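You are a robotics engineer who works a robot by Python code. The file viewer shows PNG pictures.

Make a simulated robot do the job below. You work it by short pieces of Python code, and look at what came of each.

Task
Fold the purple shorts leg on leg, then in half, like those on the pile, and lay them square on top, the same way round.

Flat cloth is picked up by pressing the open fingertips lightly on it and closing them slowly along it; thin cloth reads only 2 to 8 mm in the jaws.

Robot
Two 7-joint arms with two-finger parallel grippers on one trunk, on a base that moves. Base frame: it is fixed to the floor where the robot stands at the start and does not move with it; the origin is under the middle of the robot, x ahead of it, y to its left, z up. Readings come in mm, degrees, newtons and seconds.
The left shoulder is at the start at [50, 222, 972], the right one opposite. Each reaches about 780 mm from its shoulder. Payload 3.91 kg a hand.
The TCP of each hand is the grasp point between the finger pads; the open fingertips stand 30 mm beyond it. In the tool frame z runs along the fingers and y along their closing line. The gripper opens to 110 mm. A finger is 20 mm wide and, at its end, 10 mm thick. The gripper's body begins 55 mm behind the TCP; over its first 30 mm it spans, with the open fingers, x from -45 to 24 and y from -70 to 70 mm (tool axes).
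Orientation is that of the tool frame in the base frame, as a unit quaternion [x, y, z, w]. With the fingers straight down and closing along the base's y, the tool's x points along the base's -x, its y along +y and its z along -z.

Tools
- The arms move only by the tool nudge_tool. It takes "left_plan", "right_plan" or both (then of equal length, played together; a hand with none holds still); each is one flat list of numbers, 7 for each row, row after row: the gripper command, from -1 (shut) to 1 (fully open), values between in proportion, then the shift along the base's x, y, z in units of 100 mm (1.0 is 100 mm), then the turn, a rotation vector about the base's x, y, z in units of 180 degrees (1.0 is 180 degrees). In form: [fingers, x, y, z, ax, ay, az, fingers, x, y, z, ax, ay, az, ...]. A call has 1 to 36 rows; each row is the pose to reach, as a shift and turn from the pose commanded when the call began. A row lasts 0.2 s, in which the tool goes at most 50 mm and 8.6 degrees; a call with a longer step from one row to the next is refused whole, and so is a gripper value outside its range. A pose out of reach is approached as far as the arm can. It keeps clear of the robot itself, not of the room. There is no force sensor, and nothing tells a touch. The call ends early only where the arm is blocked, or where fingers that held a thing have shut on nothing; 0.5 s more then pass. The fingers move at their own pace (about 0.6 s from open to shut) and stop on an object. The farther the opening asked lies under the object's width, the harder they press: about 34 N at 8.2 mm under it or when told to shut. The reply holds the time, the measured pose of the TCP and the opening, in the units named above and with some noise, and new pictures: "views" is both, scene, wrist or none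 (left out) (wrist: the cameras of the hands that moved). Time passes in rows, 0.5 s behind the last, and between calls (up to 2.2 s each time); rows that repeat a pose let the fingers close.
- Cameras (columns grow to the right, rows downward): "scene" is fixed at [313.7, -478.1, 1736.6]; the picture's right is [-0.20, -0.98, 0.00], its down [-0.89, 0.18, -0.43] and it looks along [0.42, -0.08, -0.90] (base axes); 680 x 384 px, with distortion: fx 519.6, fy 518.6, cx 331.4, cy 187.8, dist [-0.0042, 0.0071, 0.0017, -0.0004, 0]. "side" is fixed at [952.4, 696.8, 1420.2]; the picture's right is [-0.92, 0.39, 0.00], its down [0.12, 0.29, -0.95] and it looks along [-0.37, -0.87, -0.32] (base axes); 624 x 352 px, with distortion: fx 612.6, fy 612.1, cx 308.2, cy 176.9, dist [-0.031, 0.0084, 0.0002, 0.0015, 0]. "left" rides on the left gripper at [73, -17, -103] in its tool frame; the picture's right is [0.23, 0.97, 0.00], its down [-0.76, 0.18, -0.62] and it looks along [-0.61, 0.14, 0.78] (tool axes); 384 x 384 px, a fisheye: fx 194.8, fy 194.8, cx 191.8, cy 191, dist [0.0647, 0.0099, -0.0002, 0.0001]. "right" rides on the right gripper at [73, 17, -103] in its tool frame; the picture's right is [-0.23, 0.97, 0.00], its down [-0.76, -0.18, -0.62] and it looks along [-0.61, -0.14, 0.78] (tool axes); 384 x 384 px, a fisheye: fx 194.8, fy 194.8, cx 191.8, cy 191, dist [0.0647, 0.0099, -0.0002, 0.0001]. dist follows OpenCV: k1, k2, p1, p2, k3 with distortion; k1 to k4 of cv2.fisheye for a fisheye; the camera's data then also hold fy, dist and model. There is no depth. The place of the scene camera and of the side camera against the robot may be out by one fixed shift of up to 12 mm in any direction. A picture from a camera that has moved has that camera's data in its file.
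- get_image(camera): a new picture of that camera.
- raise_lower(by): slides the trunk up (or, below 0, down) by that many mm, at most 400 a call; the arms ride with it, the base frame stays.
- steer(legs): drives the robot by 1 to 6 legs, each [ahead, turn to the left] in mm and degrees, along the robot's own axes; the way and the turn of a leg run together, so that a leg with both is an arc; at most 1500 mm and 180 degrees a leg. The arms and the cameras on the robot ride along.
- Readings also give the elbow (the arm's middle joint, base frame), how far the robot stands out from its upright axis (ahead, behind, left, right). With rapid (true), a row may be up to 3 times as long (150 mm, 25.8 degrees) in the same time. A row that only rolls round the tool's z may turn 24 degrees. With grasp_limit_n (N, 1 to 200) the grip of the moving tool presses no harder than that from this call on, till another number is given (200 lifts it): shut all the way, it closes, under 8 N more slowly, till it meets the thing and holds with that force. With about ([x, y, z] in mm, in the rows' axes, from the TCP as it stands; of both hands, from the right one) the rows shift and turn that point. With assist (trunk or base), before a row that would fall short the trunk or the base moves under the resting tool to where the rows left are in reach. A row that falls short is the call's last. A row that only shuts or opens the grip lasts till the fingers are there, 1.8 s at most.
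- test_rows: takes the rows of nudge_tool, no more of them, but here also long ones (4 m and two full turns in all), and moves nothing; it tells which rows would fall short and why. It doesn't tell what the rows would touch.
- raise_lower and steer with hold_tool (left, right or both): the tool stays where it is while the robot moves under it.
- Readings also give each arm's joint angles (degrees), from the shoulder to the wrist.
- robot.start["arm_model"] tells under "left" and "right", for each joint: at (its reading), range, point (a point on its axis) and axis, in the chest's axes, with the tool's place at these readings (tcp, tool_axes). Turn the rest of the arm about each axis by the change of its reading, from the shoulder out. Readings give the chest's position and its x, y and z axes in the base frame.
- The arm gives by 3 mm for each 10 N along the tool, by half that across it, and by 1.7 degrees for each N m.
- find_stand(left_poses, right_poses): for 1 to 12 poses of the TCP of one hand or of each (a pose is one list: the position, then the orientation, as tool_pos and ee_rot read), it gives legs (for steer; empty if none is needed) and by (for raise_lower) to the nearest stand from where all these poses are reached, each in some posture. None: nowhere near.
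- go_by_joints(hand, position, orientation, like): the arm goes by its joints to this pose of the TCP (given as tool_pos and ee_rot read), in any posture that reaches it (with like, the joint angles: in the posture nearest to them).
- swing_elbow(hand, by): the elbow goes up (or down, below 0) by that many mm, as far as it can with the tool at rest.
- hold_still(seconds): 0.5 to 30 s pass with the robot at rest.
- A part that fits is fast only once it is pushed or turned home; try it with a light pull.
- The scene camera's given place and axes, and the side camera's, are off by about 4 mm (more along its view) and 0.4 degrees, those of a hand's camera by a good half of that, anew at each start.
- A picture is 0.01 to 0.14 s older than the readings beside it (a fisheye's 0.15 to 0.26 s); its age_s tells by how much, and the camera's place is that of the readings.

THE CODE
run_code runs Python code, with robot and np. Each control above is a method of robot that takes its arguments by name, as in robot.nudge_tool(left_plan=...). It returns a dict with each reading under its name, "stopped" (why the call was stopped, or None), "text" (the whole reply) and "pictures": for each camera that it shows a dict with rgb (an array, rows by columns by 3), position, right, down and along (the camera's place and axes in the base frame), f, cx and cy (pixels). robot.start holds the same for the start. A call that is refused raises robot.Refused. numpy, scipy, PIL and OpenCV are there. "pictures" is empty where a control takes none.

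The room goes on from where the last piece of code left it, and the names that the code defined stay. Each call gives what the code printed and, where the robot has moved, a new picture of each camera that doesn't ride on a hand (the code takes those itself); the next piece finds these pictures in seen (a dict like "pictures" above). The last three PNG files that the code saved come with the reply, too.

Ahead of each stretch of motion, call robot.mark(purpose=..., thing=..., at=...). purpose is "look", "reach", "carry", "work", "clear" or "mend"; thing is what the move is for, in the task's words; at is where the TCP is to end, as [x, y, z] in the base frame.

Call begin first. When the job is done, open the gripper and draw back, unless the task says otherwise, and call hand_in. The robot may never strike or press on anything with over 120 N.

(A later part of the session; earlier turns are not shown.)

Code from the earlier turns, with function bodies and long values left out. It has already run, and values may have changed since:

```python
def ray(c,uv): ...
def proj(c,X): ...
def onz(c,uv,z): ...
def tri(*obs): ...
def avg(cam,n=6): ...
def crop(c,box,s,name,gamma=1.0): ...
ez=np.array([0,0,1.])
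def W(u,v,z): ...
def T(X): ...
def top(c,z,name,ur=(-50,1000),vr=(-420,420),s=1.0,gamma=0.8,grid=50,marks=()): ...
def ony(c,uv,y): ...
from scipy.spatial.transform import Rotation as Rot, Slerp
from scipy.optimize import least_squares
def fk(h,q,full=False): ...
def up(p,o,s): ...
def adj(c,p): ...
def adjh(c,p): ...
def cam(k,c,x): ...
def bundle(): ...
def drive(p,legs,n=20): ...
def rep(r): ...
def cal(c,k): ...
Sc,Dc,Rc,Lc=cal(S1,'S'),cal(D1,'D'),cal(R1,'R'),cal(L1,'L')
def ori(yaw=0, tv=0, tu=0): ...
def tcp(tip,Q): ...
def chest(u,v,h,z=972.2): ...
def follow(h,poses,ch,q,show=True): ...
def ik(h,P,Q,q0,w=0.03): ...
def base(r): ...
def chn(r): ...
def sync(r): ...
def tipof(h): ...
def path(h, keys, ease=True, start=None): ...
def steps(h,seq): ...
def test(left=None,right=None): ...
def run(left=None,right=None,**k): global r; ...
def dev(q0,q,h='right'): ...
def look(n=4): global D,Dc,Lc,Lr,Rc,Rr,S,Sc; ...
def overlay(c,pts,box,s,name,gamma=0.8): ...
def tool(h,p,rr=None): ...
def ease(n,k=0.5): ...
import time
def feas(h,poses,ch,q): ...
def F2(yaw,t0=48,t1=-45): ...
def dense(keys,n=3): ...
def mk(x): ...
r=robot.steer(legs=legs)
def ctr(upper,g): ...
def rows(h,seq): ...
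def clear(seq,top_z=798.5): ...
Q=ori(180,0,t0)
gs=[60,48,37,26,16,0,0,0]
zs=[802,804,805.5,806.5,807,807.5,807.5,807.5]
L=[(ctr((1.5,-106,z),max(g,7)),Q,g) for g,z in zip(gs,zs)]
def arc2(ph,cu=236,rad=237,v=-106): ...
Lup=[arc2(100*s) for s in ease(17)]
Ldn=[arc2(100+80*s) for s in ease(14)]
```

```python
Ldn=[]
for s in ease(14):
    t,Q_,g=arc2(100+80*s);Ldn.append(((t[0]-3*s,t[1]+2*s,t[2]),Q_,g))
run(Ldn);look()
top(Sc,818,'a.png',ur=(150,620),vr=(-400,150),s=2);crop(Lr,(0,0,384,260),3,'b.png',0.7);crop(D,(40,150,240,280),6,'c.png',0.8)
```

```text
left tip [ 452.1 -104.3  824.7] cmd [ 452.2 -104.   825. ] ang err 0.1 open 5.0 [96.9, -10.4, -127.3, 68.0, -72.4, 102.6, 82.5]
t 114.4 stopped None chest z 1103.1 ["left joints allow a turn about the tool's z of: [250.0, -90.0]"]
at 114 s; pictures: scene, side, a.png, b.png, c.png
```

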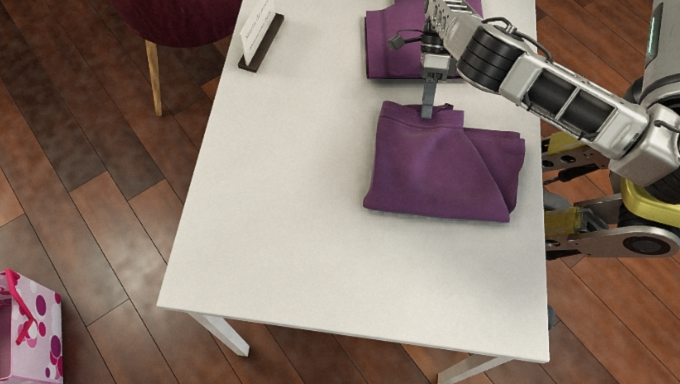

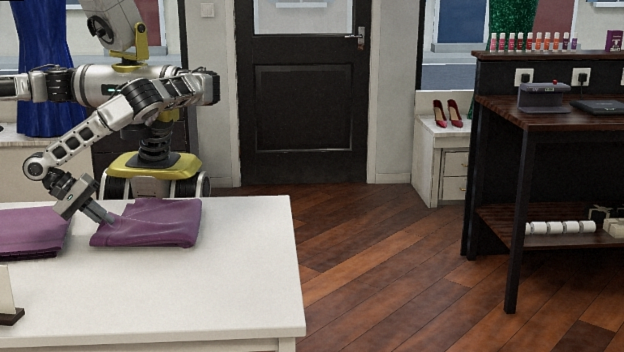

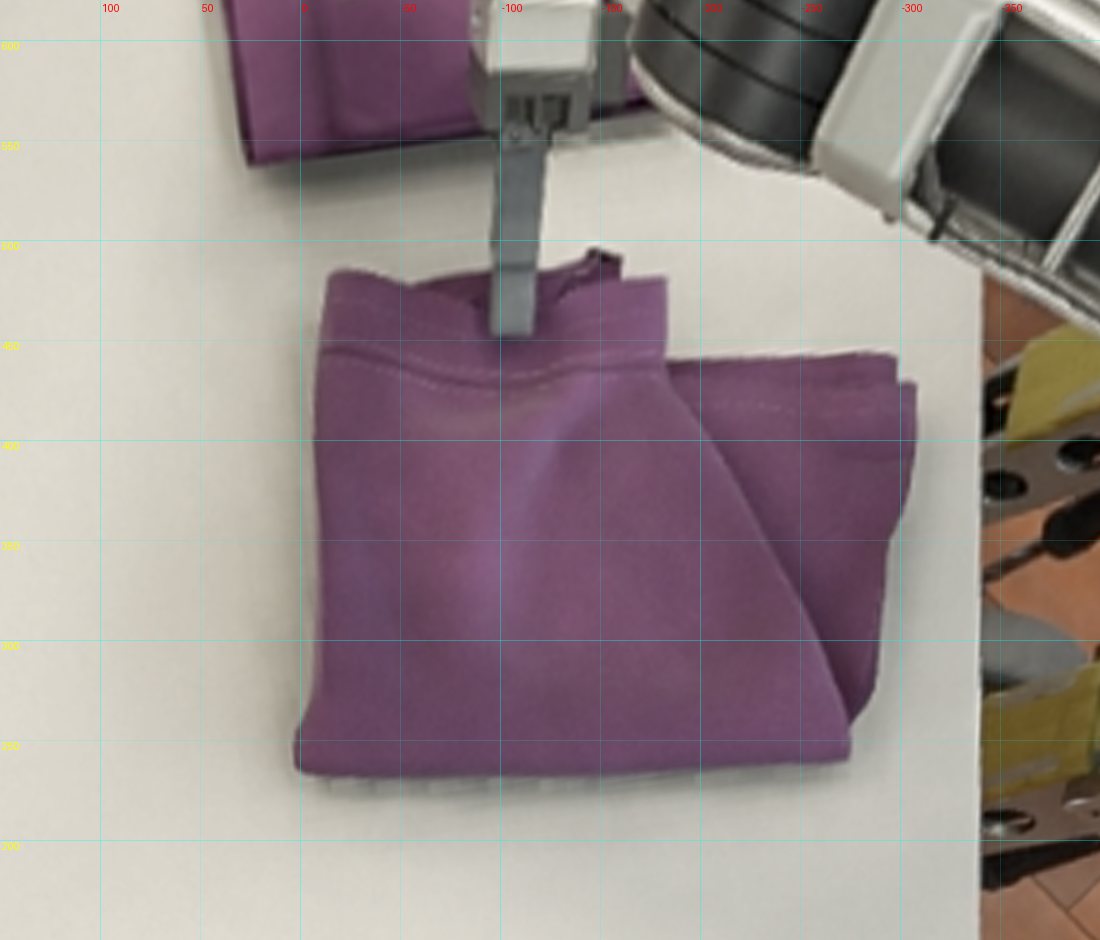

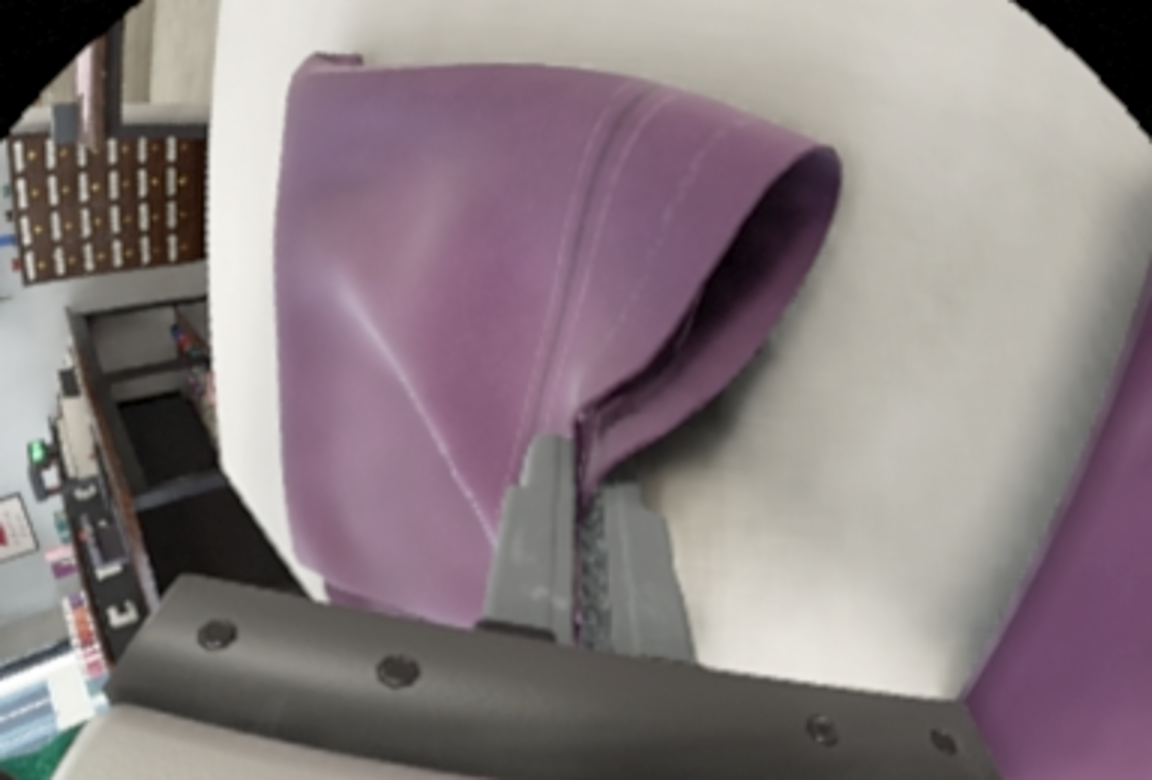

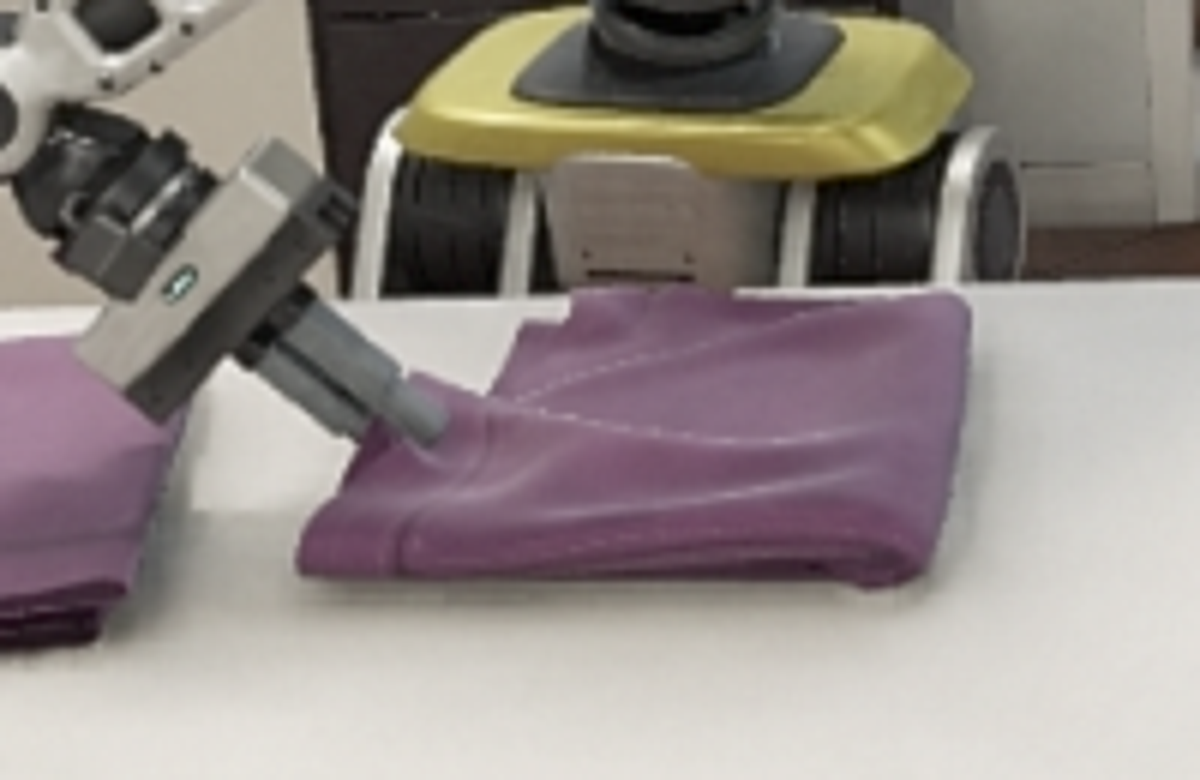

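```python
def PK(v,th): return [((245,v,812),ori(0,0,th)),((262,v,815),ori(0,0,th)),((300,v,930),ori(0,0,th*0.7)),((340,v,1070),ori(0,0,th*0.3))]
def PKy(v,th,yaw): return [(t,Rot.from_rotvec(Q_[:,2]*np.radians(yaw)).as_matrix()@Q_) for t,Q_ in PK(v,th)]
t=time.time()
for u,v,hd,z in ((443,-523,110,1103),(443,-523,125,1103),(380,-520,100,1103),(380,-520,115,1103),(340,-540,100,1103),(340,-540,115,1103),(380,-520,115,1200),(340,-540,100,1200),(300,-580,100,1150),(200,-620,80,1150),(120,-640,70,1150)):
    ch_=chest(u,v,hd,z)
    print((u,v,hd,z),[(th,feas('left',dense(PKy(-45,th,180),2),ch_,[100,60,-110,80,-60,80,20]),feas('right',dense(PK(-235,th),2),ch_,[90,0,-90,80,80,-100,70])) for th in (20,32,45)])
print(time.time()-t)
```

```text
(443, -523, 110, 1103) [(20, (0, 18), (0, 7)), (32, (0, 20), (10, 1)), (45, (0, 22), (52, 1))]
(443, -523, 125, 1103) [(20, (28, 1), (0, 21)), (32, (24, 1), (0, 16)), (45, (19, 1), (0, 4))]
(380, -520, 100, 1103) [(20, (0, 23), (0, 7)), (32, (0, 25), (4, 1)), (45, (0, 27), (47, 1))]
(380, -520, 115, 1103) [(20, (6, 1), (0, 21)), (32, (1, 1), (0, 15)), (45, (0, 4), (0, 6))]
(340, -540, 100, 1103) [(20, (0, 14), (0, 15)), (32, (0, 17), (0, 6)), (45, (0, 20), (14, 1))]
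(340, -540, 115, 1103) [(20, (38, 1), (0, 19)), (32, (31, 1), (0, 17)), (45, (24, 1), (0, 10))]
(380, -520, 115, 1200) [(20, (0, 4), (0, 17)), (32, (0, 7), (0, 14)), (45, (0, 9), (0, 4))]
(340, -540, 100, 1200) [(20, (0, 18), (0, 15)), (32, (0, 21), (0, 5)), (45, (0, 24), (20, 1))]
(300, -580, 100, 1150) [(20, (12, 1), (0, 23)), (32, (6, 1), (0, 14)), (45, (0, 2), (0, 4))]
(200, -620, 80, 1150) [(20, (14, 4), (0, 18)), (32, (7, 5), (0, 9)), (45, (0, 7), (2, 1))]
(120, -640, 70, 1150) [(20, (34, 6), (0, 18)), (32, (27, 6), (0, 10)), (45, (19, 6), (0, 1))]
13.652836799621582
at 114 s; pictures: none, as the robot has not moved
```

```python
def Rz(d): return Rot.from_rotvec(ez*np.radians(d)).as_matrix()
def pair(mid,z,yaw,th,half=100):
    # mid: (u,v) between the fingertips; yaw: turn of the bundle from how it lies now; th: lean of the fingers toward its free ends
    d=np.array([-np.sin(np.radians(yaw)),np.cos(np.radians(yaw))])*half
    return ((mid[0]+d[0],mid[1]+d[1],z),Rz(yaw)@ori(180,0,th)),((mid[0]-d[0],mid[1]-d[1],z),Rz(yaw)@ori(0,0,th))
def segd(a,b,c,d):
    s=np.linspace(0,1,12)[:,None];A=a+(b-a)*s;B=c+(d-c)*s;return np.linalg.norm(A[:,None]-B[None],axis=2).min()
def sim(seq,ch_,qL,qR,show=True):
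    for l,rr in seq:
        qL,eL=ik('left',ch_[1].T@(tcp(*l)-ch_[0]),ch_[1].T@l[1],np.array(qL,float),w=0.01);qR,eR=ik('right',ch_[1].T@(tcp(*rr)-ch_[0]),ch_[1].T@rr[1],np.array(qR,float),w=0.01)
        PL,_,a=fk('left',qL,True);PR,_,b=fk('right',qR,True)
        sa=[a[1],a[3],a[5],PL];sb=[b[1],b[3],b[5],PR]
        dm=min(segd(sa[i],sa[i+1],sb[j],sb[j+1]) for i in range(3) for j in range(3))
        if show: print(np.round(l[0]),round(eL),qL.round(),'|',round(eR),qR.round(),'gap',round(dm))
    return qL,qR
pick=[pair((235,-142),840,0,38),pair((245,-142),812,0,38),pair((265,-142),815,0,38),pair((270,-150),900,0,30),pair((280,-165),1000,8,18),pair((285,-180),1085,25,10),pair((280,-190),1090,50,10),pair((260,-190),1090,80,10)]
for st in ((215,-625,85,1103),(190,-625,80,1103),(190,-625,80,1170)):
    print(st);qL_,qR_=sim(pick,chest(*st),[100,60,-110,80,-60,80,20],[90,0,-90,80,80,-100,70])
place=[pair((675,40),1080,98,20),pair((680,0),1030,98,30),pair((695,-100),930,98,40),pair((707,-187),845,98,48)]
for st in ((640,-660,90,1170),(560,-600,72,1170),(660,-640,98,1170)):
    print(st);sim(place,chest(*st),qL_,qR_)
```

```text
(215, -625, 85, 1103)
[235. -42. 840.] 0 [ 81.  22. -92.  58. -61.  58.  29.] | 0 [  94.  -17. -114.   71.   96. -106.   80.] gap 123
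[245. -42. 812.] 0 [ 76.  20. -87.  55. -66.  59.  28.] | 0 [  91.  -16. -115.   72.   93. -104.   81.] gap 122
[265. -42. 815.] 0 [ 75.  17. -84.  53. -70.  60.  30.] | 0 [  93.  -12. -117.   77.   95. -102.   82.] gap 123
[270. -50. 900.] 0 [ 87.  16. -86.  58. -73.  69.  43.] | 0 [ 110.   -5. -113.   89.  107.  -97.   81.] gap 138
[ 266.  -66. 1000.] 0 [103.  11. -93.  58. -70.  81.  60.] | 0 [ 125.   11. -106.  102.  117.  -93.   70.] gap 167
[ 243.  -89. 1085.] 0 [ 118.    9. -100.   56.  -61.   91.   78.] | 0 [ 134.   23. -101.  103.  123.  -96.   45.] gap 193
[ 203. -126. 1090.] 0 [ 125.   19. -104.   76.  -61.   87.  110.] | 0 [ 134.   30. -101.  105.  119.  -95.   16.] gap 200
[ 162. -173. 1090.] 0 [ 134.   27. -109.   93.  -60.   85.  146.] | 0 [ 129.   31. -101.   98.  115.  -92.  -20.] gap 200
(190, -625, 80, 1103)
[235. -42. 840.] 0 [ 81.  28. -93.  64. -63.  55.  35.] | 0 [  94.  -18. -113.   72.   94. -106.   77.] gap 139
[245. -42. 812.] 0 [ 76.  25. -88.  61. -68.  56.  34.] | 0 [  90.  -17. -115.   72.   90. -104.   78.] gap 137
[265. -42. 815.] 0 [ 75.  22. -84.  59. -72.  57.  36.] | 0 [  93.  -14. -116.   77.   92. -102.   78.] gap 138
[270. -50. 900.] 0 [ 86.  21. -86.  63. -75.  68.  49.] | 0 [ 110.   -6. -112.   89.  105.  -97.   78.] gap 150
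[ 266.  -66. 1000.] 0 [103.  15. -92.  62. -72.  81.  65.] | 0 [ 125.    9. -106.  101.  115.  -92.   65.] gap 176
[ 243.  -89. 1085.] 0 [ 119.   12. -101.   60.  -62.   91.   82.] | 0 [ 133.   22. -101.  101.  122.  -95.   39.] gap 197
[ 203. -126. 1090.] 0 [ 126.   22. -104.   79.  -62.   87.  115.] | 0 [ 133.   29. -101.  103.  118.  -94.   10.] gap 200
[ 162. -173. 1090.] 0 [ 135.   29. -111.   96.  -60.   86.  150.] | 0 [ 128.   28. -100.   95.  114.  -92.  -26.] gap 200
(190, -625, 80, 1170)
[235. -42. 840.] 0 [ 74.  25. -93.  57. -63.  52.  28.] | 0 [  81.  -19. -113.   66.   81. -105.   76.] gap 135
[245. -42. 812.] 0 [ 69.  21. -87.  52. -68.  52.  26.] | 0 [  77.  -17. -113.   64.   77. -104.   76.] gap 131
[265. -42. 815.] 0 [ 68.  18. -84.  50. -72.  54.  27.] | 0 [  79.  -14. -115.   69.   79. -102.   77.] gap 131
[270. -50. 900.] 0 [ 79.  20. -86.  61. -79.  63.  45.] | 0 [  98.   -6. -113.   87.   94.  -96.   80.] gap 147
[ 266.  -66. 1000.] 0 [ 95.  17. -91.  66. -79.  76.  66.] | 0 [ 115.    9. -108.  104.  106.  -89.   70.] gap 179
[ 243.  -89. 1085.] 0 [110.  16. -98.  69. -70.  85.  87.] | 0 [ 125.   23. -102.  109.  114.  -90.   45.] gap 199
[ 203. -126. 1090.] 0 [ 117.   25. -102.   87.  -71.   83.  120.] | 0 [ 124.   30. -102.  110.  110.  -89.   16.] gap 200
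[ 162. -173. 1090.] 0 [ 128.   31. -110.  103.  -68.   80.  156.] | 0 [ 120.   30. -101.  102.  107.  -86.  -20.] gap 200
(640, -660, 90, 1170)
[ 576.   26. 1080.] 9 [ 103.  -13. -110.    8.  -76.   81.  118.] | 16 [101.  -4. -92.   8.  93. -79. -86.] gap 203
[ 581.  -14. 1030.] 0 [ 100.   10.  -98.   63. -105.   75.  153.] | 0 [ 95.  23. -89.  62.  77. -69. -56.] gap 200
[ 596. -114.  930.] 0 [  68.   18.  -77.   98. -150.   92.  170.] | 0 [ 77.  44. -86. 104.  45. -64. -29.] gap 200
[ 608. -201.  845.] 58 [  54.   20.  -79.  108. -163.   95.  171.] | 0 [ 53.  52. -85. 120.  11. -62. -13.] gap 206
(560, -600, 72, 1170)
[ 576.   26. 1080.] 0 [ 115.   24. -109.   70.  -85.   82.  160.] | 21 [101. -14. -86.   8.  91. -79. -94.] gap 198
[ 581.  -14. 1030.] 0 [  84.   29.  -72.   93. -125.  102.  171.] | 0 [ 93.  12. -86.  59.  79. -68. -67.] gap 200
[ 596. -114.  930.] 18 [  50.   22.  -59.  114. -163.  114.  171.] | 0 [ 74.  35. -83. 101.  49. -60. -43.] gap 202
[ 608. -201.  845.] 111 [  44.   23.  -66.  118. -163.  113.  171.] | 0 [ 50.  49. -81. 117.  17. -51. -31.] gap 214
(660, -640, 98, 1170)
[ 576.   26. 1080.] 15 [ 103.  -19. -107.    8.  -77.   80.  117.] | 0 [104.  20. -96.  44.  92. -80. -66.] gap 205
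[ 581.  -14. 1030.] 0 [ 100.    3.  -97.   60. -104.   73.  150.] | 0 [ 98.  38. -92.  80.  75. -72. -45.] gap 200
[ 596. -114.  930.] 0 [  69.   13.  -80.   97. -149.   90.  168.] | 0 [ 78.  54. -89. 116.  42. -68. -19.] gap 200
[ 608. -201.  845.] 52 [  55.   16.  -84.  108. -163.   93.  171.] | 0 [ 51.  60. -89. 129.   4. -69.  -2.] gap 205
at 114 s; pictures: none, as the robot has not moved
```

```python
def pair(mid,z,yaw,th,half=100):
    d=np.array([-np.sin(np.radians(yaw)),np.cos(np.radians(yaw))])*half
    return ((mid[0]+d[0],mid[1]+d[1],z),Rz(yaw)@ori(0,0,th)),((mid[0]-d[0],mid[1]-d[1],z),Rz(yaw)@ori(0,0,th))
robot.mark(purpose='clear',thing='purple shorts, waistband',at=tcp((500,-104,850),ori(180,0,-42)).round().tolist())
L=path('left',[(2,(453,-104,824),ori(180,0,-45),22),(6,(486,-104,829),ori(180,0,-44),26),(9,(503,-100,862),ori(174,0,-38),34)],ease=False)
test(L);run(L);look()
top(Sc,818,'a.png',ur=(150,620),vr=(-400,150),s=2);crop(D,(40,150,240,280),6,'c.png',0.8)
```

```text
{'left': (np.float64(16.1), np.float64(2.8))}
every row is in reach
left tip [503.3 -99.9 862.2] cmd [ 503. -100.  862.] ang err 0.1 open 33.8 [99.8, -13.5, -121.0, 61.5, -70.8, 104.0, 73.7]
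t 117.1 stopped None chest z 1103.1 ["left joints allow a turn about the tool's z of: [240.0, -100.0]"]
at 117 s; pictures: scene, side, a.png, c.png
```

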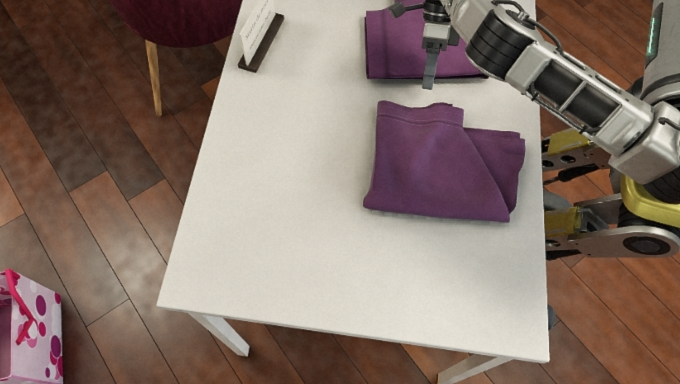

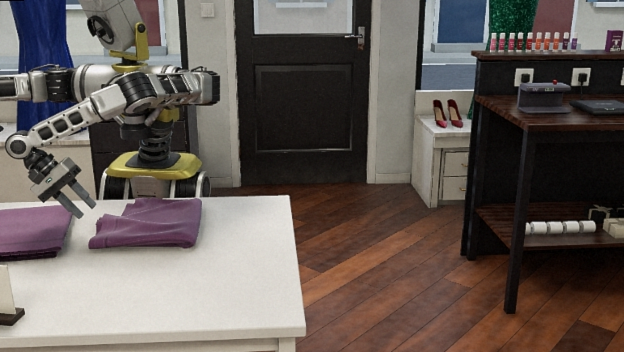

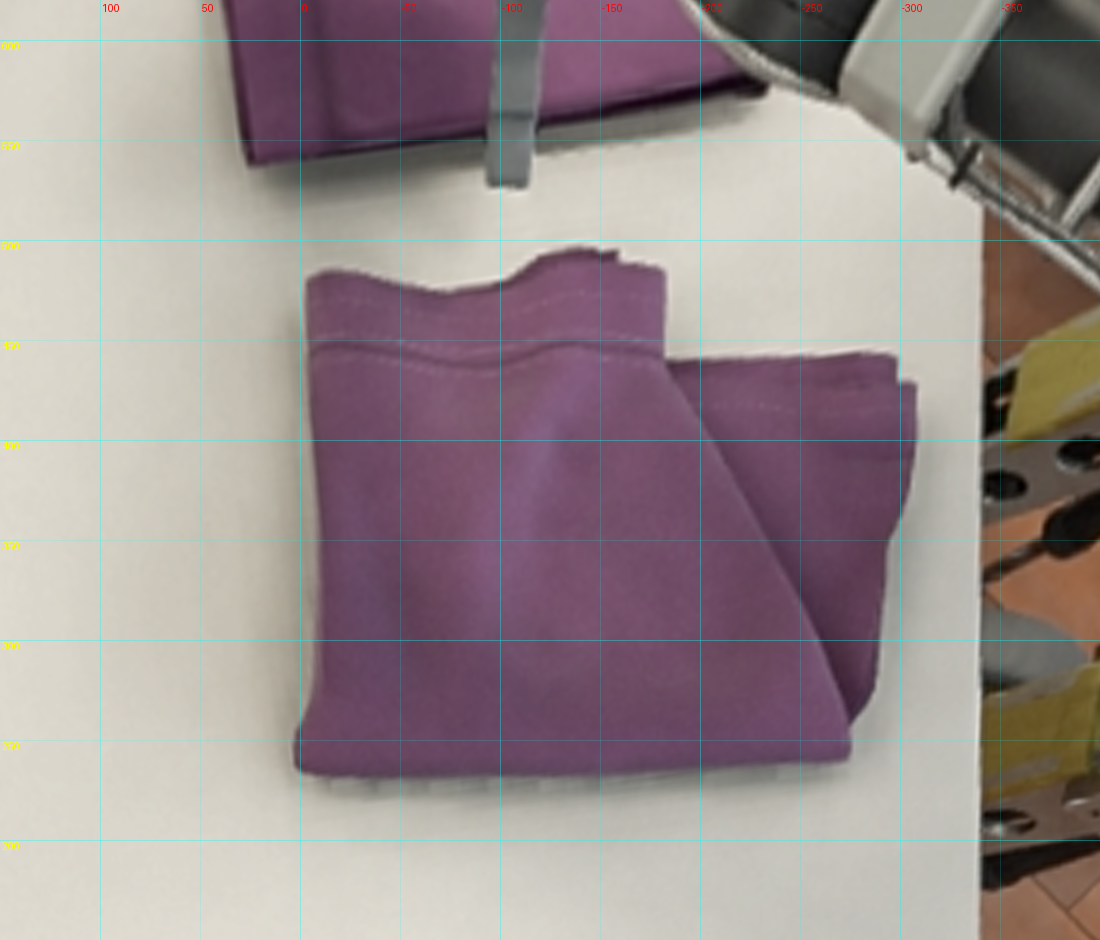

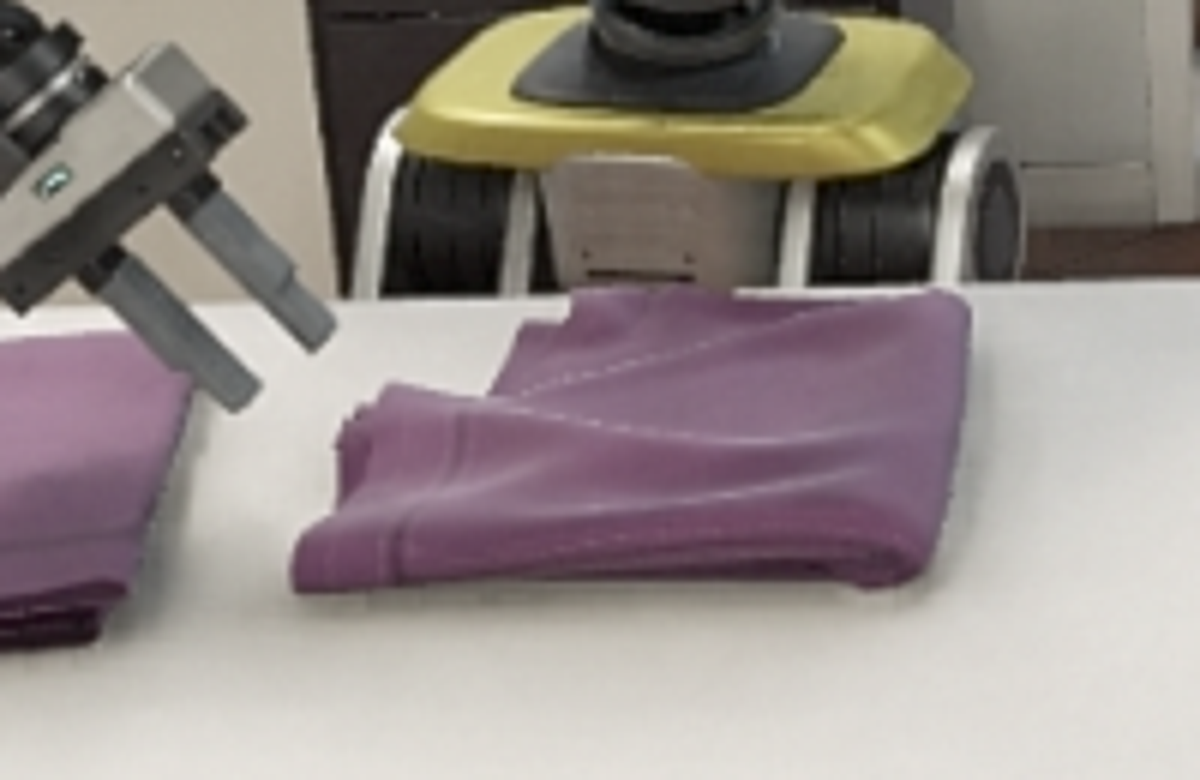

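```python
p0=base(r);goal=(192,-627,80.)
def ride(tip,Q_,frm,to):
    d=Rz(to[2]-frm[2]);w=W(to[0],to[1],0)+d@(W(*tip)-W(frm[0],frm[1],0));return tuple(T(w)),d@Q_
l,rr=pair((228,-142),915,0,34)
lt,lq=ride(*l,goal,p0);rt,rq=ride(*rr,goal,p0);print(lt,rt)
L=path('left',[(8,(490,-45,905),ori(118,0,-16),45),(16,(487,15,920),ori(58,0,10),55),(25,lt,lq,64)],ease=False)
R=path('right',[(10,(755,-150,955),ori(0,0,4),72),(18,(600,-155,930),ori(0,0,19),68),(25,rt,rq,64)],ease=False)
test(L,R)
def mk(x): return [[-150,-52],[x[0],0],[x[1],goal[2]-p0[2]+52],[85,0]]
s=least_squares(lambda x:drive(p0,mk(x))[-1,:2]-goal[:2],[-100,-50]);legs=np.round(mk(s.x),1).tolist();print(legs)
def legcheck(p0,legs):
    for p in drive(p0,legs)[4::5]:
        h=np.radians(p[2]);o_=[]
        for lg in ((44,-332),(16,-332),(894,-332),(922,-332)):
            d=np.array(lg)-p[:2];x=d@[np.cos(h),np.sin(h)];y=d@[-np.sin(h),np.cos(h)];o_.append(round(max(x-225,-290-x,abs(y)-290)))
        print(p.round(),min(o_),end=' | ')
legcheck(p0,legs)
```

```text
(np.float64(500.2), np.float64(60.2), np.float64(915.0)) (np.float64(492.8), np.float64(-139.7), np.float64(915.0))
{'left': (np.float64(10.4), np.float64(8.1)), 'right': (np.float64(23.5), np.float64(2.2))}
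every row is in reach
[[-150.0, -52.0], [-211.4, 0.0], [24.4, 54.1], [85.0, 0.0]]
[ 431. -559.   65.] 156 | [ 411. -590.   52.] 158 | [ 385. -617.   39.] 146 | [ 353. -637.   26.] 120 | [ 306. -660.   26.] 120 | [ 258. -683.   26.] 120 | [ 211. -706.   26.] 120 | [ 163. -729.   26.] 120 | [ 168. -726.   39.] 93 | [ 172. -722.   53.] 47 | [ 176. -717.   66.] 64 | [ 177. -711.   80.] 120 | [ 181. -690.   80.] 99 | [ 185. -669.   80.] 77 | [ 188. -648.   80.] 56 | [ 192. -627.   80.] 35 |
at 117 s; pictures: scene, side
```

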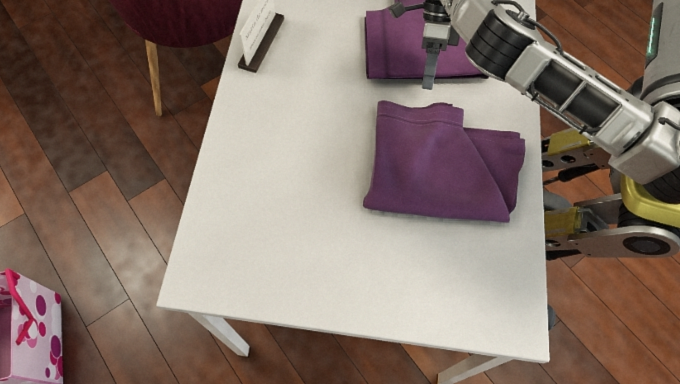

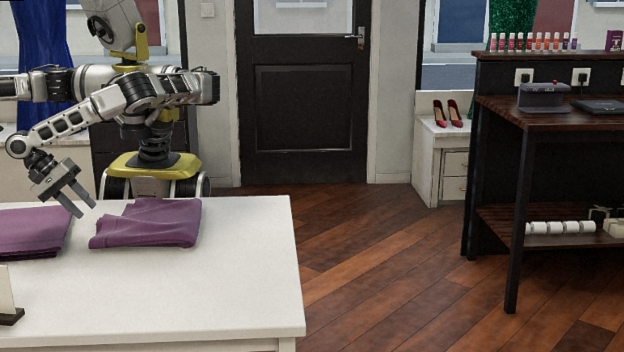

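```python
def mk(x): return [[-150,-52],[x[0],0],[-70,goal[2]-p0[2]+52],[x[1],0]]
s=least_squares(lambda x:drive(p0,mk(x))[-1,:2]-goal[:2],[-100,100]);legs=np.round(mk(s.x),1).tolist();print(legs);legcheck(p0,legs);print()
robot.mark(purpose='reach',thing='folded purple shorts, folded edge',at=tcp((245,-42,815),ori(0,0,38)).round().tolist())
run(L,R)
r=robot.steer(legs=legs);rep(r);print(r['text'][-100:]);sync(r)
look(6)
top(Rc,815,'a.png',ur=(150,620),vr=(-400,150),s=2);top(Lc,815,'b.png',ur=(150,620),vr=(-400,150),s=2);crop(D,(40,150,240,280),6,'c.png',0.8)
```

```text
[[-150.0, -52.0], [-160.4, 0.0], [-70.0, 54.1], [136.1, 0.0]]
[ 431. -559.   65.] 156 | [ 411. -590.   52.] 158 | [ 385. -617.   39.] 146 | [ 353. -637.   26.] 120 | [ 317. -655.   26.] 120 | [ 281. -672.   26.] 120 | [ 245. -690.   26.] 120 | [ 209. -707.   26.] 120 | [ 194. -717.   39.] 103 | [ 182. -729.   53.] 60 | [ 173. -744.   66.] 90 | [ 168. -761.   80.] 171 | [ 174. -727.   80.] 137 | [ 180. -694.   80.] 103 | [ 186. -660.   80.] 69 | [ 192. -627.   80.] 35 | 
left tip [499.8  60.2 915.1] cmd [500.2  60.2 915. ] ang err 0.3 open 63.9 [85.8, 28.5, -83.3, 66.6, -71.6, 68.1, -136.3]
right tip [ 492.4 -140.1  915.4] cmd [ 492.8 -139.7  915. ] ang err 0.1 open 65.4 [105.5, -15.8, -107.7, 75.0, 102.4, -106.5, 75.4]
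t 122.7 stopped None chest z 1103.3 ["left joints allow a turn about the tool's z of: [30.0, -340.0]", "right joints allow a turn about the tool's z of: [100.0, -240.0]"]
t 130.0 stopped None
left [209.  -42.  939.8] open 63.9 q [85.6, 28.4, -83.1, 66.1, -71.4, 68.2, -136.6] elbow [ -94.6 -254.  1085. ]
right [ 209.9 -242.9  939.7] open 65.4 q [105.4, -15.8, -107.7, 75.1, 102.3, -106.5, 75.5] elbow [ 368.9 -330.6 1172. ]
chest [ 193.9 -627.6 1103.3] heading 80.4 [620.0, 290.0, 410.0, 290.0]
92.7, 1103.3]
chest axes: [[0.4759, 0.8795, -0.0002], [-0.8795, 0.4759, 0.0], [0.0001, 0.0002, 1.0]]
at 130 s; pictures: scene, side, a.png, b.png, c.png
```

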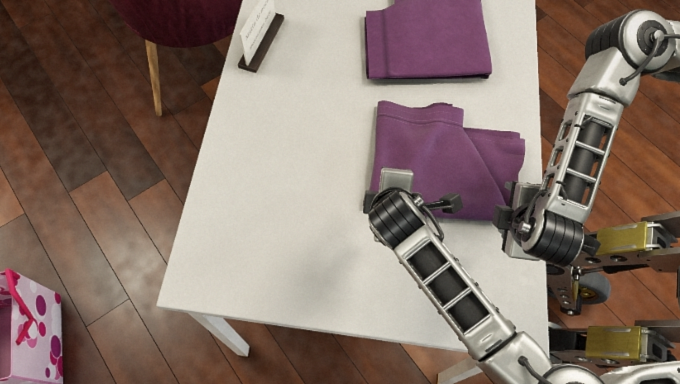

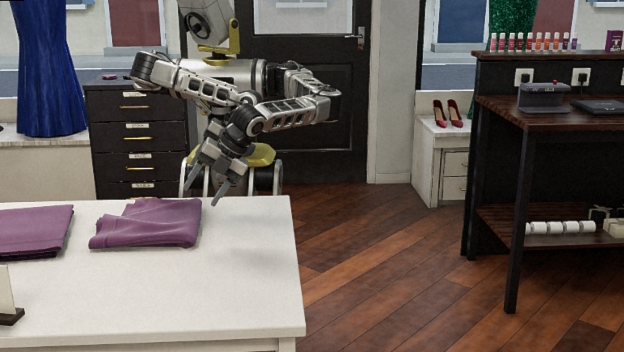

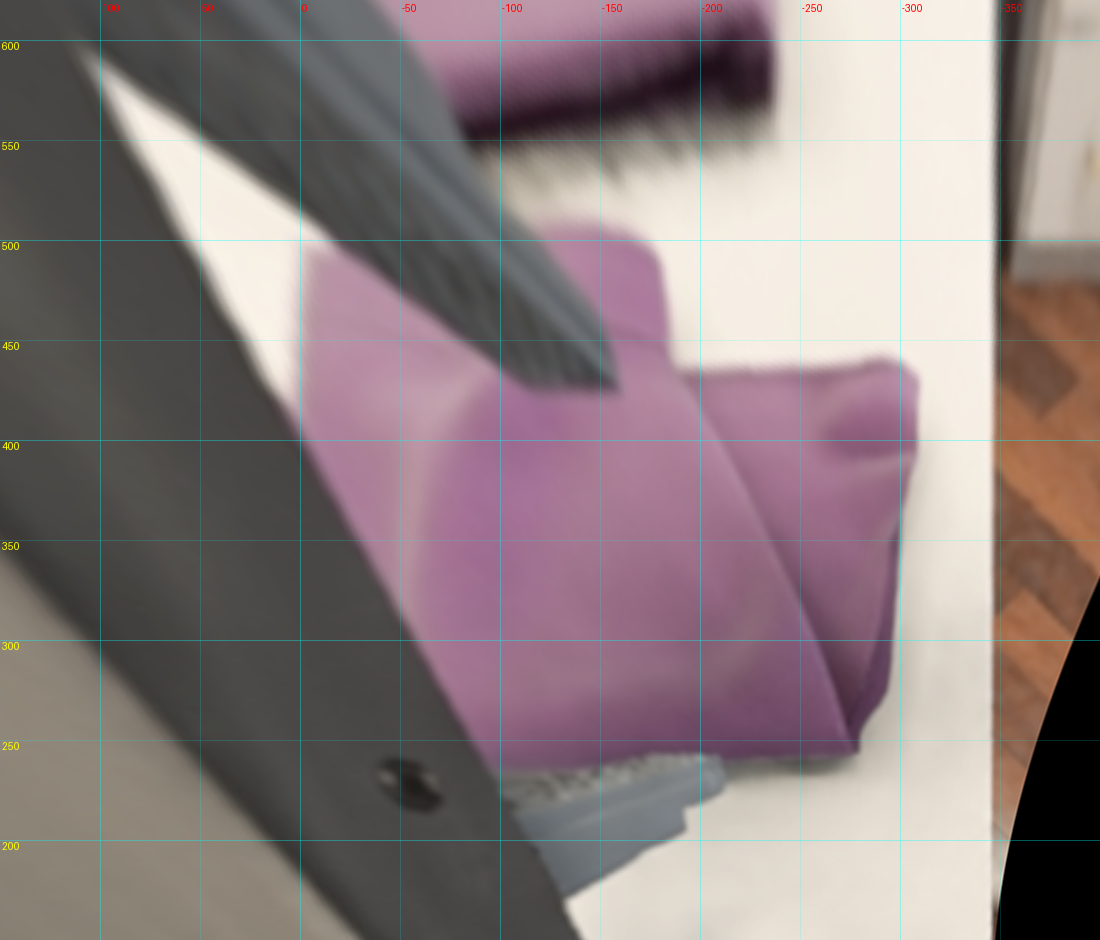

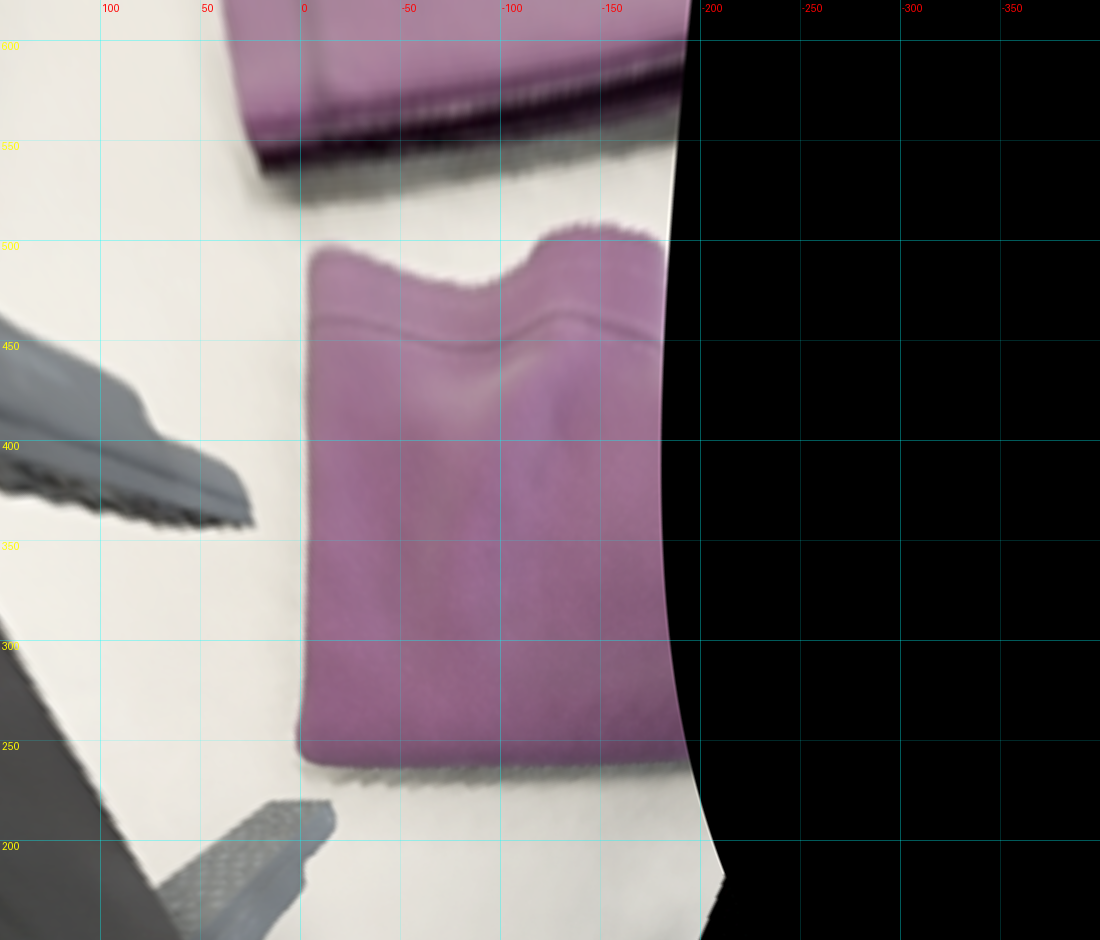

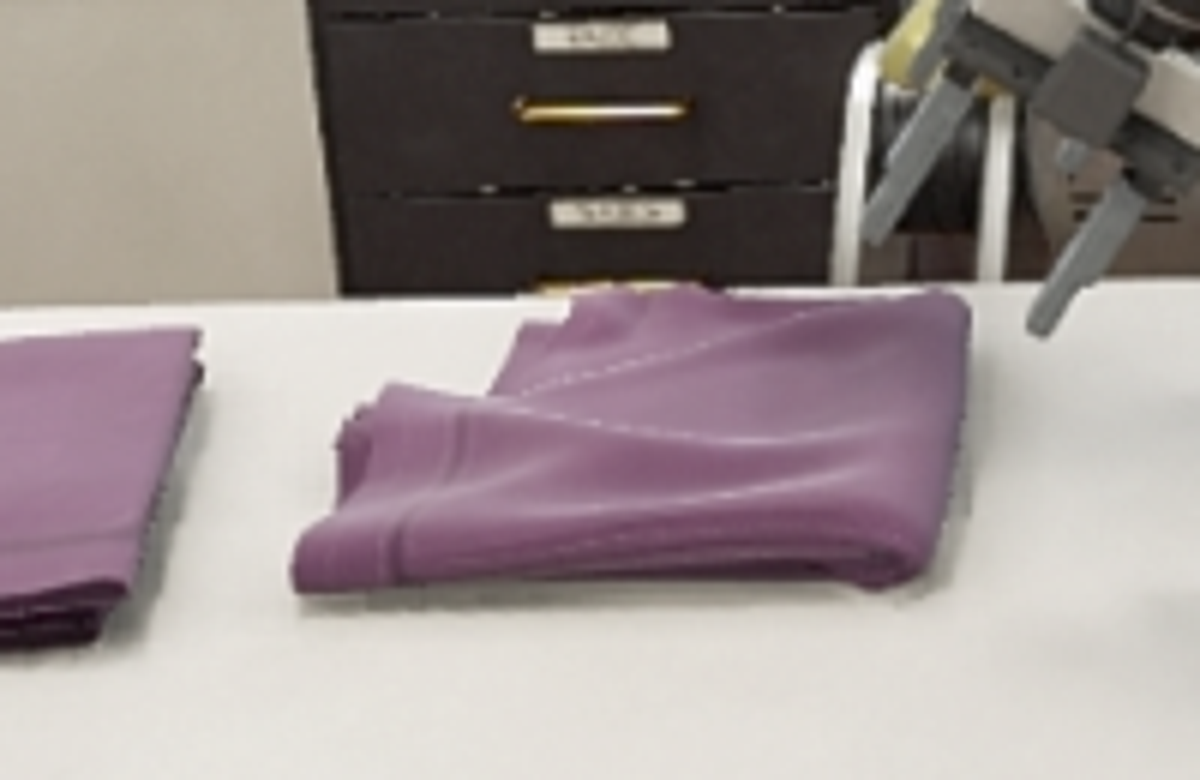

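```python
def pin(u,v,z,g,th):
    a=np.radians(th);return (np.array([u-np.cos(a)*g/2,v,z-np.sin(a)*g/2]),ori(0,0,th),g)
l=pin(275,-40,808,50,8.5);rr=pin(279,-238,808,50,8.5)
L=path('left',[(5,l[0]+[-3,0,38],ori(0,0,14),52),(9,*l)]);R=path('right',[(5,rr[0]+[-3,0,38],ori(0,0,14),52),(9,*rr)])
test(L,R);run(L,R);look()
for h in ('left','right'): print(h,T(tool(h,[0,r[h+'_opening']/2,30])),T(tool(h,[0,-r[h+'_opening']/2,30])))
crop(Rr,(0,0,384,260),3,'a.png',0.7);crop(Lr,(0,0,384,260),3,'b.png',0.7);crop(D,(40,150,240,280),6,'c.png',0.8)
```

```text
{'left': (np.float64(16.9), np.float64(4.7)), 'right': (np.float64(17.2), np.float64(4.7))}
every row is in reach
left tip [250.5 -39.9 806.5] cmd [250.3 -40.  804.3] ang err 0.5 open 51.8 [83.7, 6.1, -96.2, 43.8, -83.5, 74.2, -133.7]
right tip [ 254.2 -237.5  805.6] cmd [ 254.3 -238.   804.3] ang err 0.2 open 50.2 [93.3, 5.5, -109.1, 92.0, 90.9, -79.6, 76.3]
t 132.2 stopped None chest z 1104.2 ["left joints allow a turn about the tool's z of: [30.0, -310.0]", "right joints allow a turn about the tool's z of: [100.0, -240.0]"]
left [224.9 -39.8 802.5] [276.  -39.9 810.4]
right [ 229.4 -237.5  801.9] [ 279.  -237.5  809.4]
at 132 s; pictures: scene, side, a.png, b.png, c.png
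```

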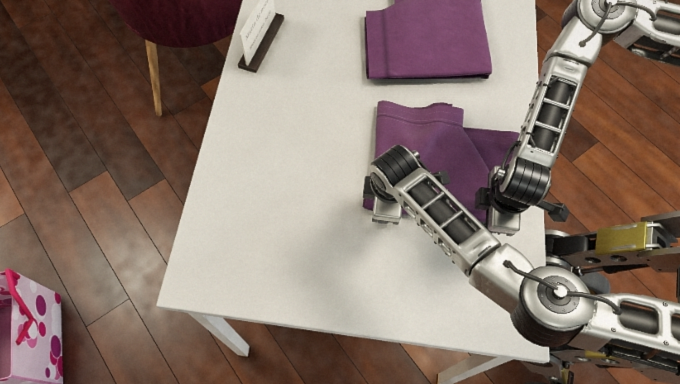

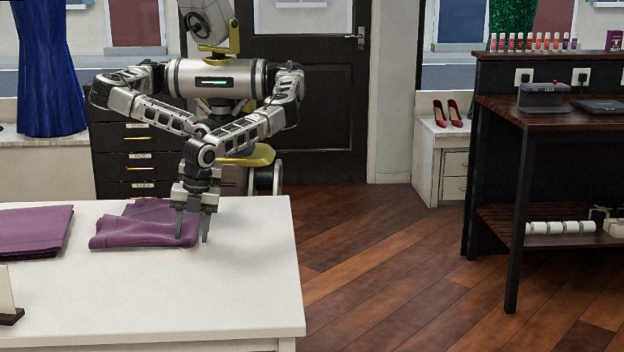

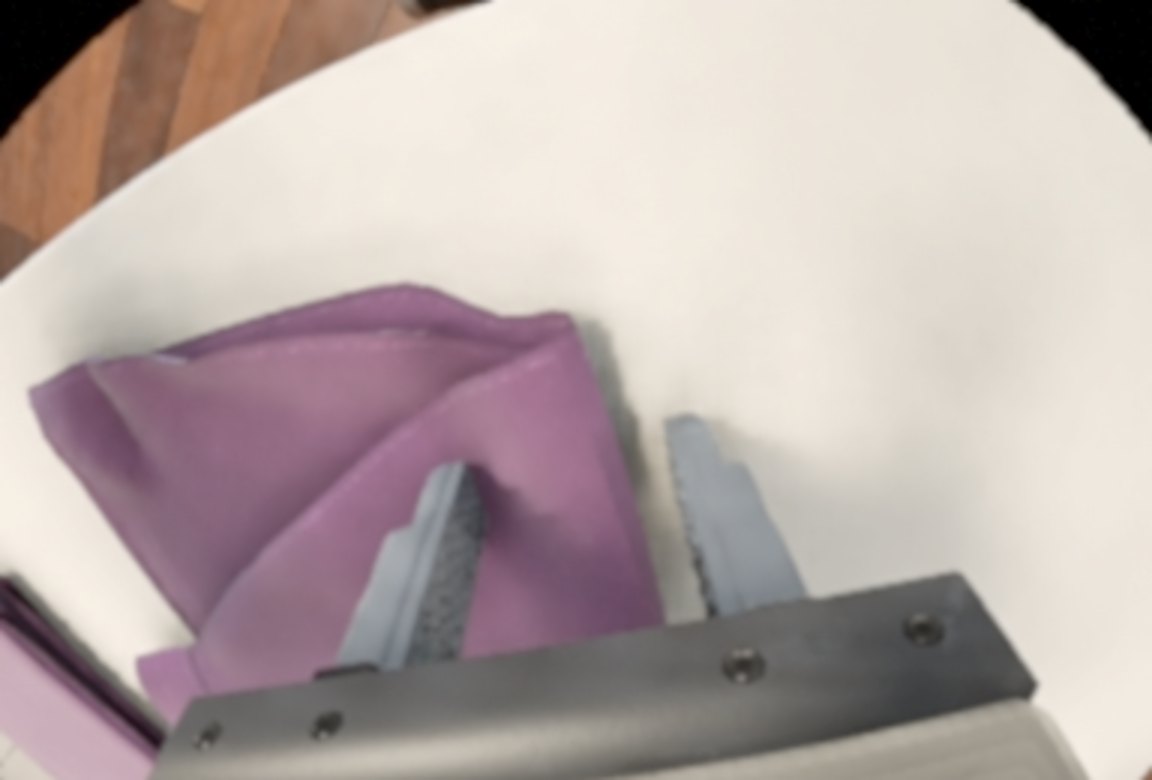

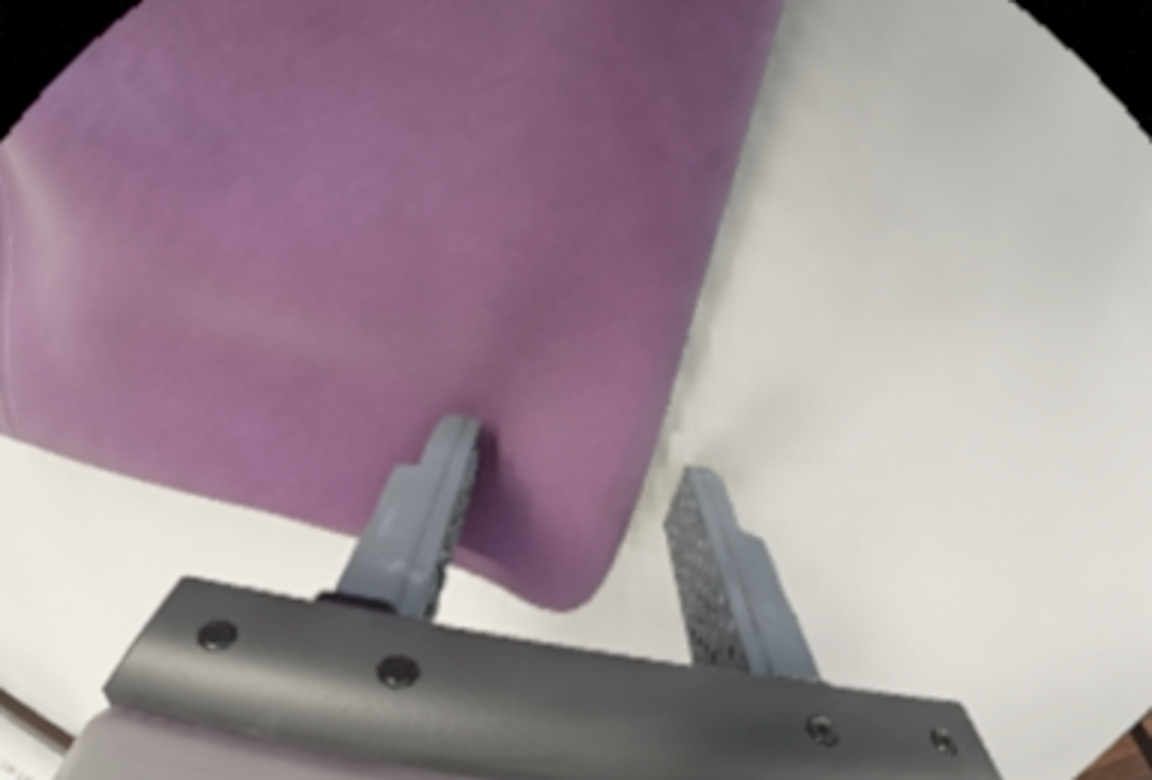

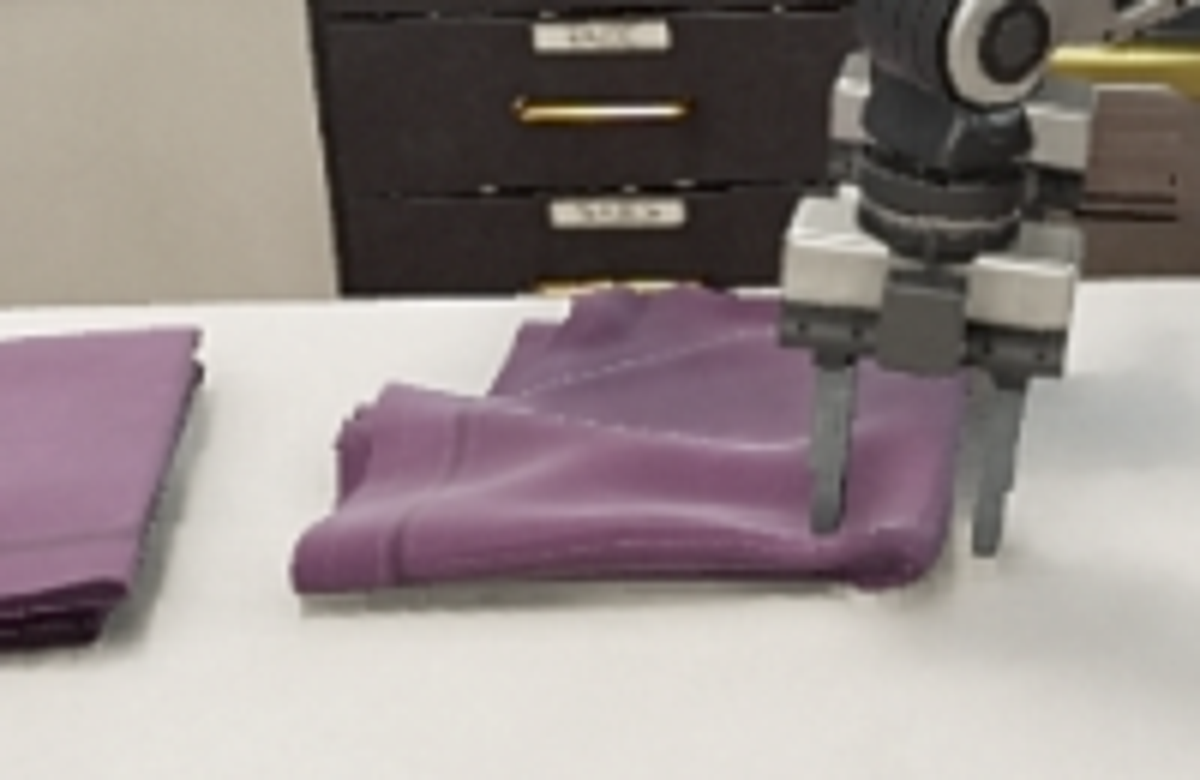

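```python
L=[];R=[]
for g in (43,37,31,25,19,0,0,0):
    ge=max(g,12);th=np.degrees(np.arcsin(8.2/(ge+8)));z=807.5+(1.5 if g==0 else 0)
    L.append((*pin(275,-40,z,ge,th)[:2],g));R.append((*pin(279,-238,z,ge,th)[:2],g))
test(L,R);run(L,R);look()
crop(Rr,(0,0,384,260),3,'a.png',0.7);crop(Lr,(0,0,384,260),3,'b.png',0.7);crop(D,(40,150,240,280),6,'c.png',0.8)
```

```text
{'left': (np.float64(3.1), np.float64(6.5)), 'right': (np.float64(3.1), np.float64(6.5))}
every row is in reach
left tip [269.3 -39.6 809.5] cmd [269.5 -40.  806.5] ang err 0.4 open 8.7 [79.5, 13.4, -89.2, 50.7, -78.7, 64.8, -138.0]
right tip [ 272.3 -237.4  808.2] cmd [ 273.5 -238.   806.5] ang err 0.6 open 7.4 [94.6, -2.8, -113.3, 86.0, 91.2, -90.1, 77.8]
t 133.9 stopped None chest z 1104.0 ["left joints allow a turn about the tool's z of: [30.0, -320.0]", "right joints allow a turn about the tool's z of: [90.0, -250.0]"]
at 134 s; pictures: scene, side, a.png, b.png, c.png
```

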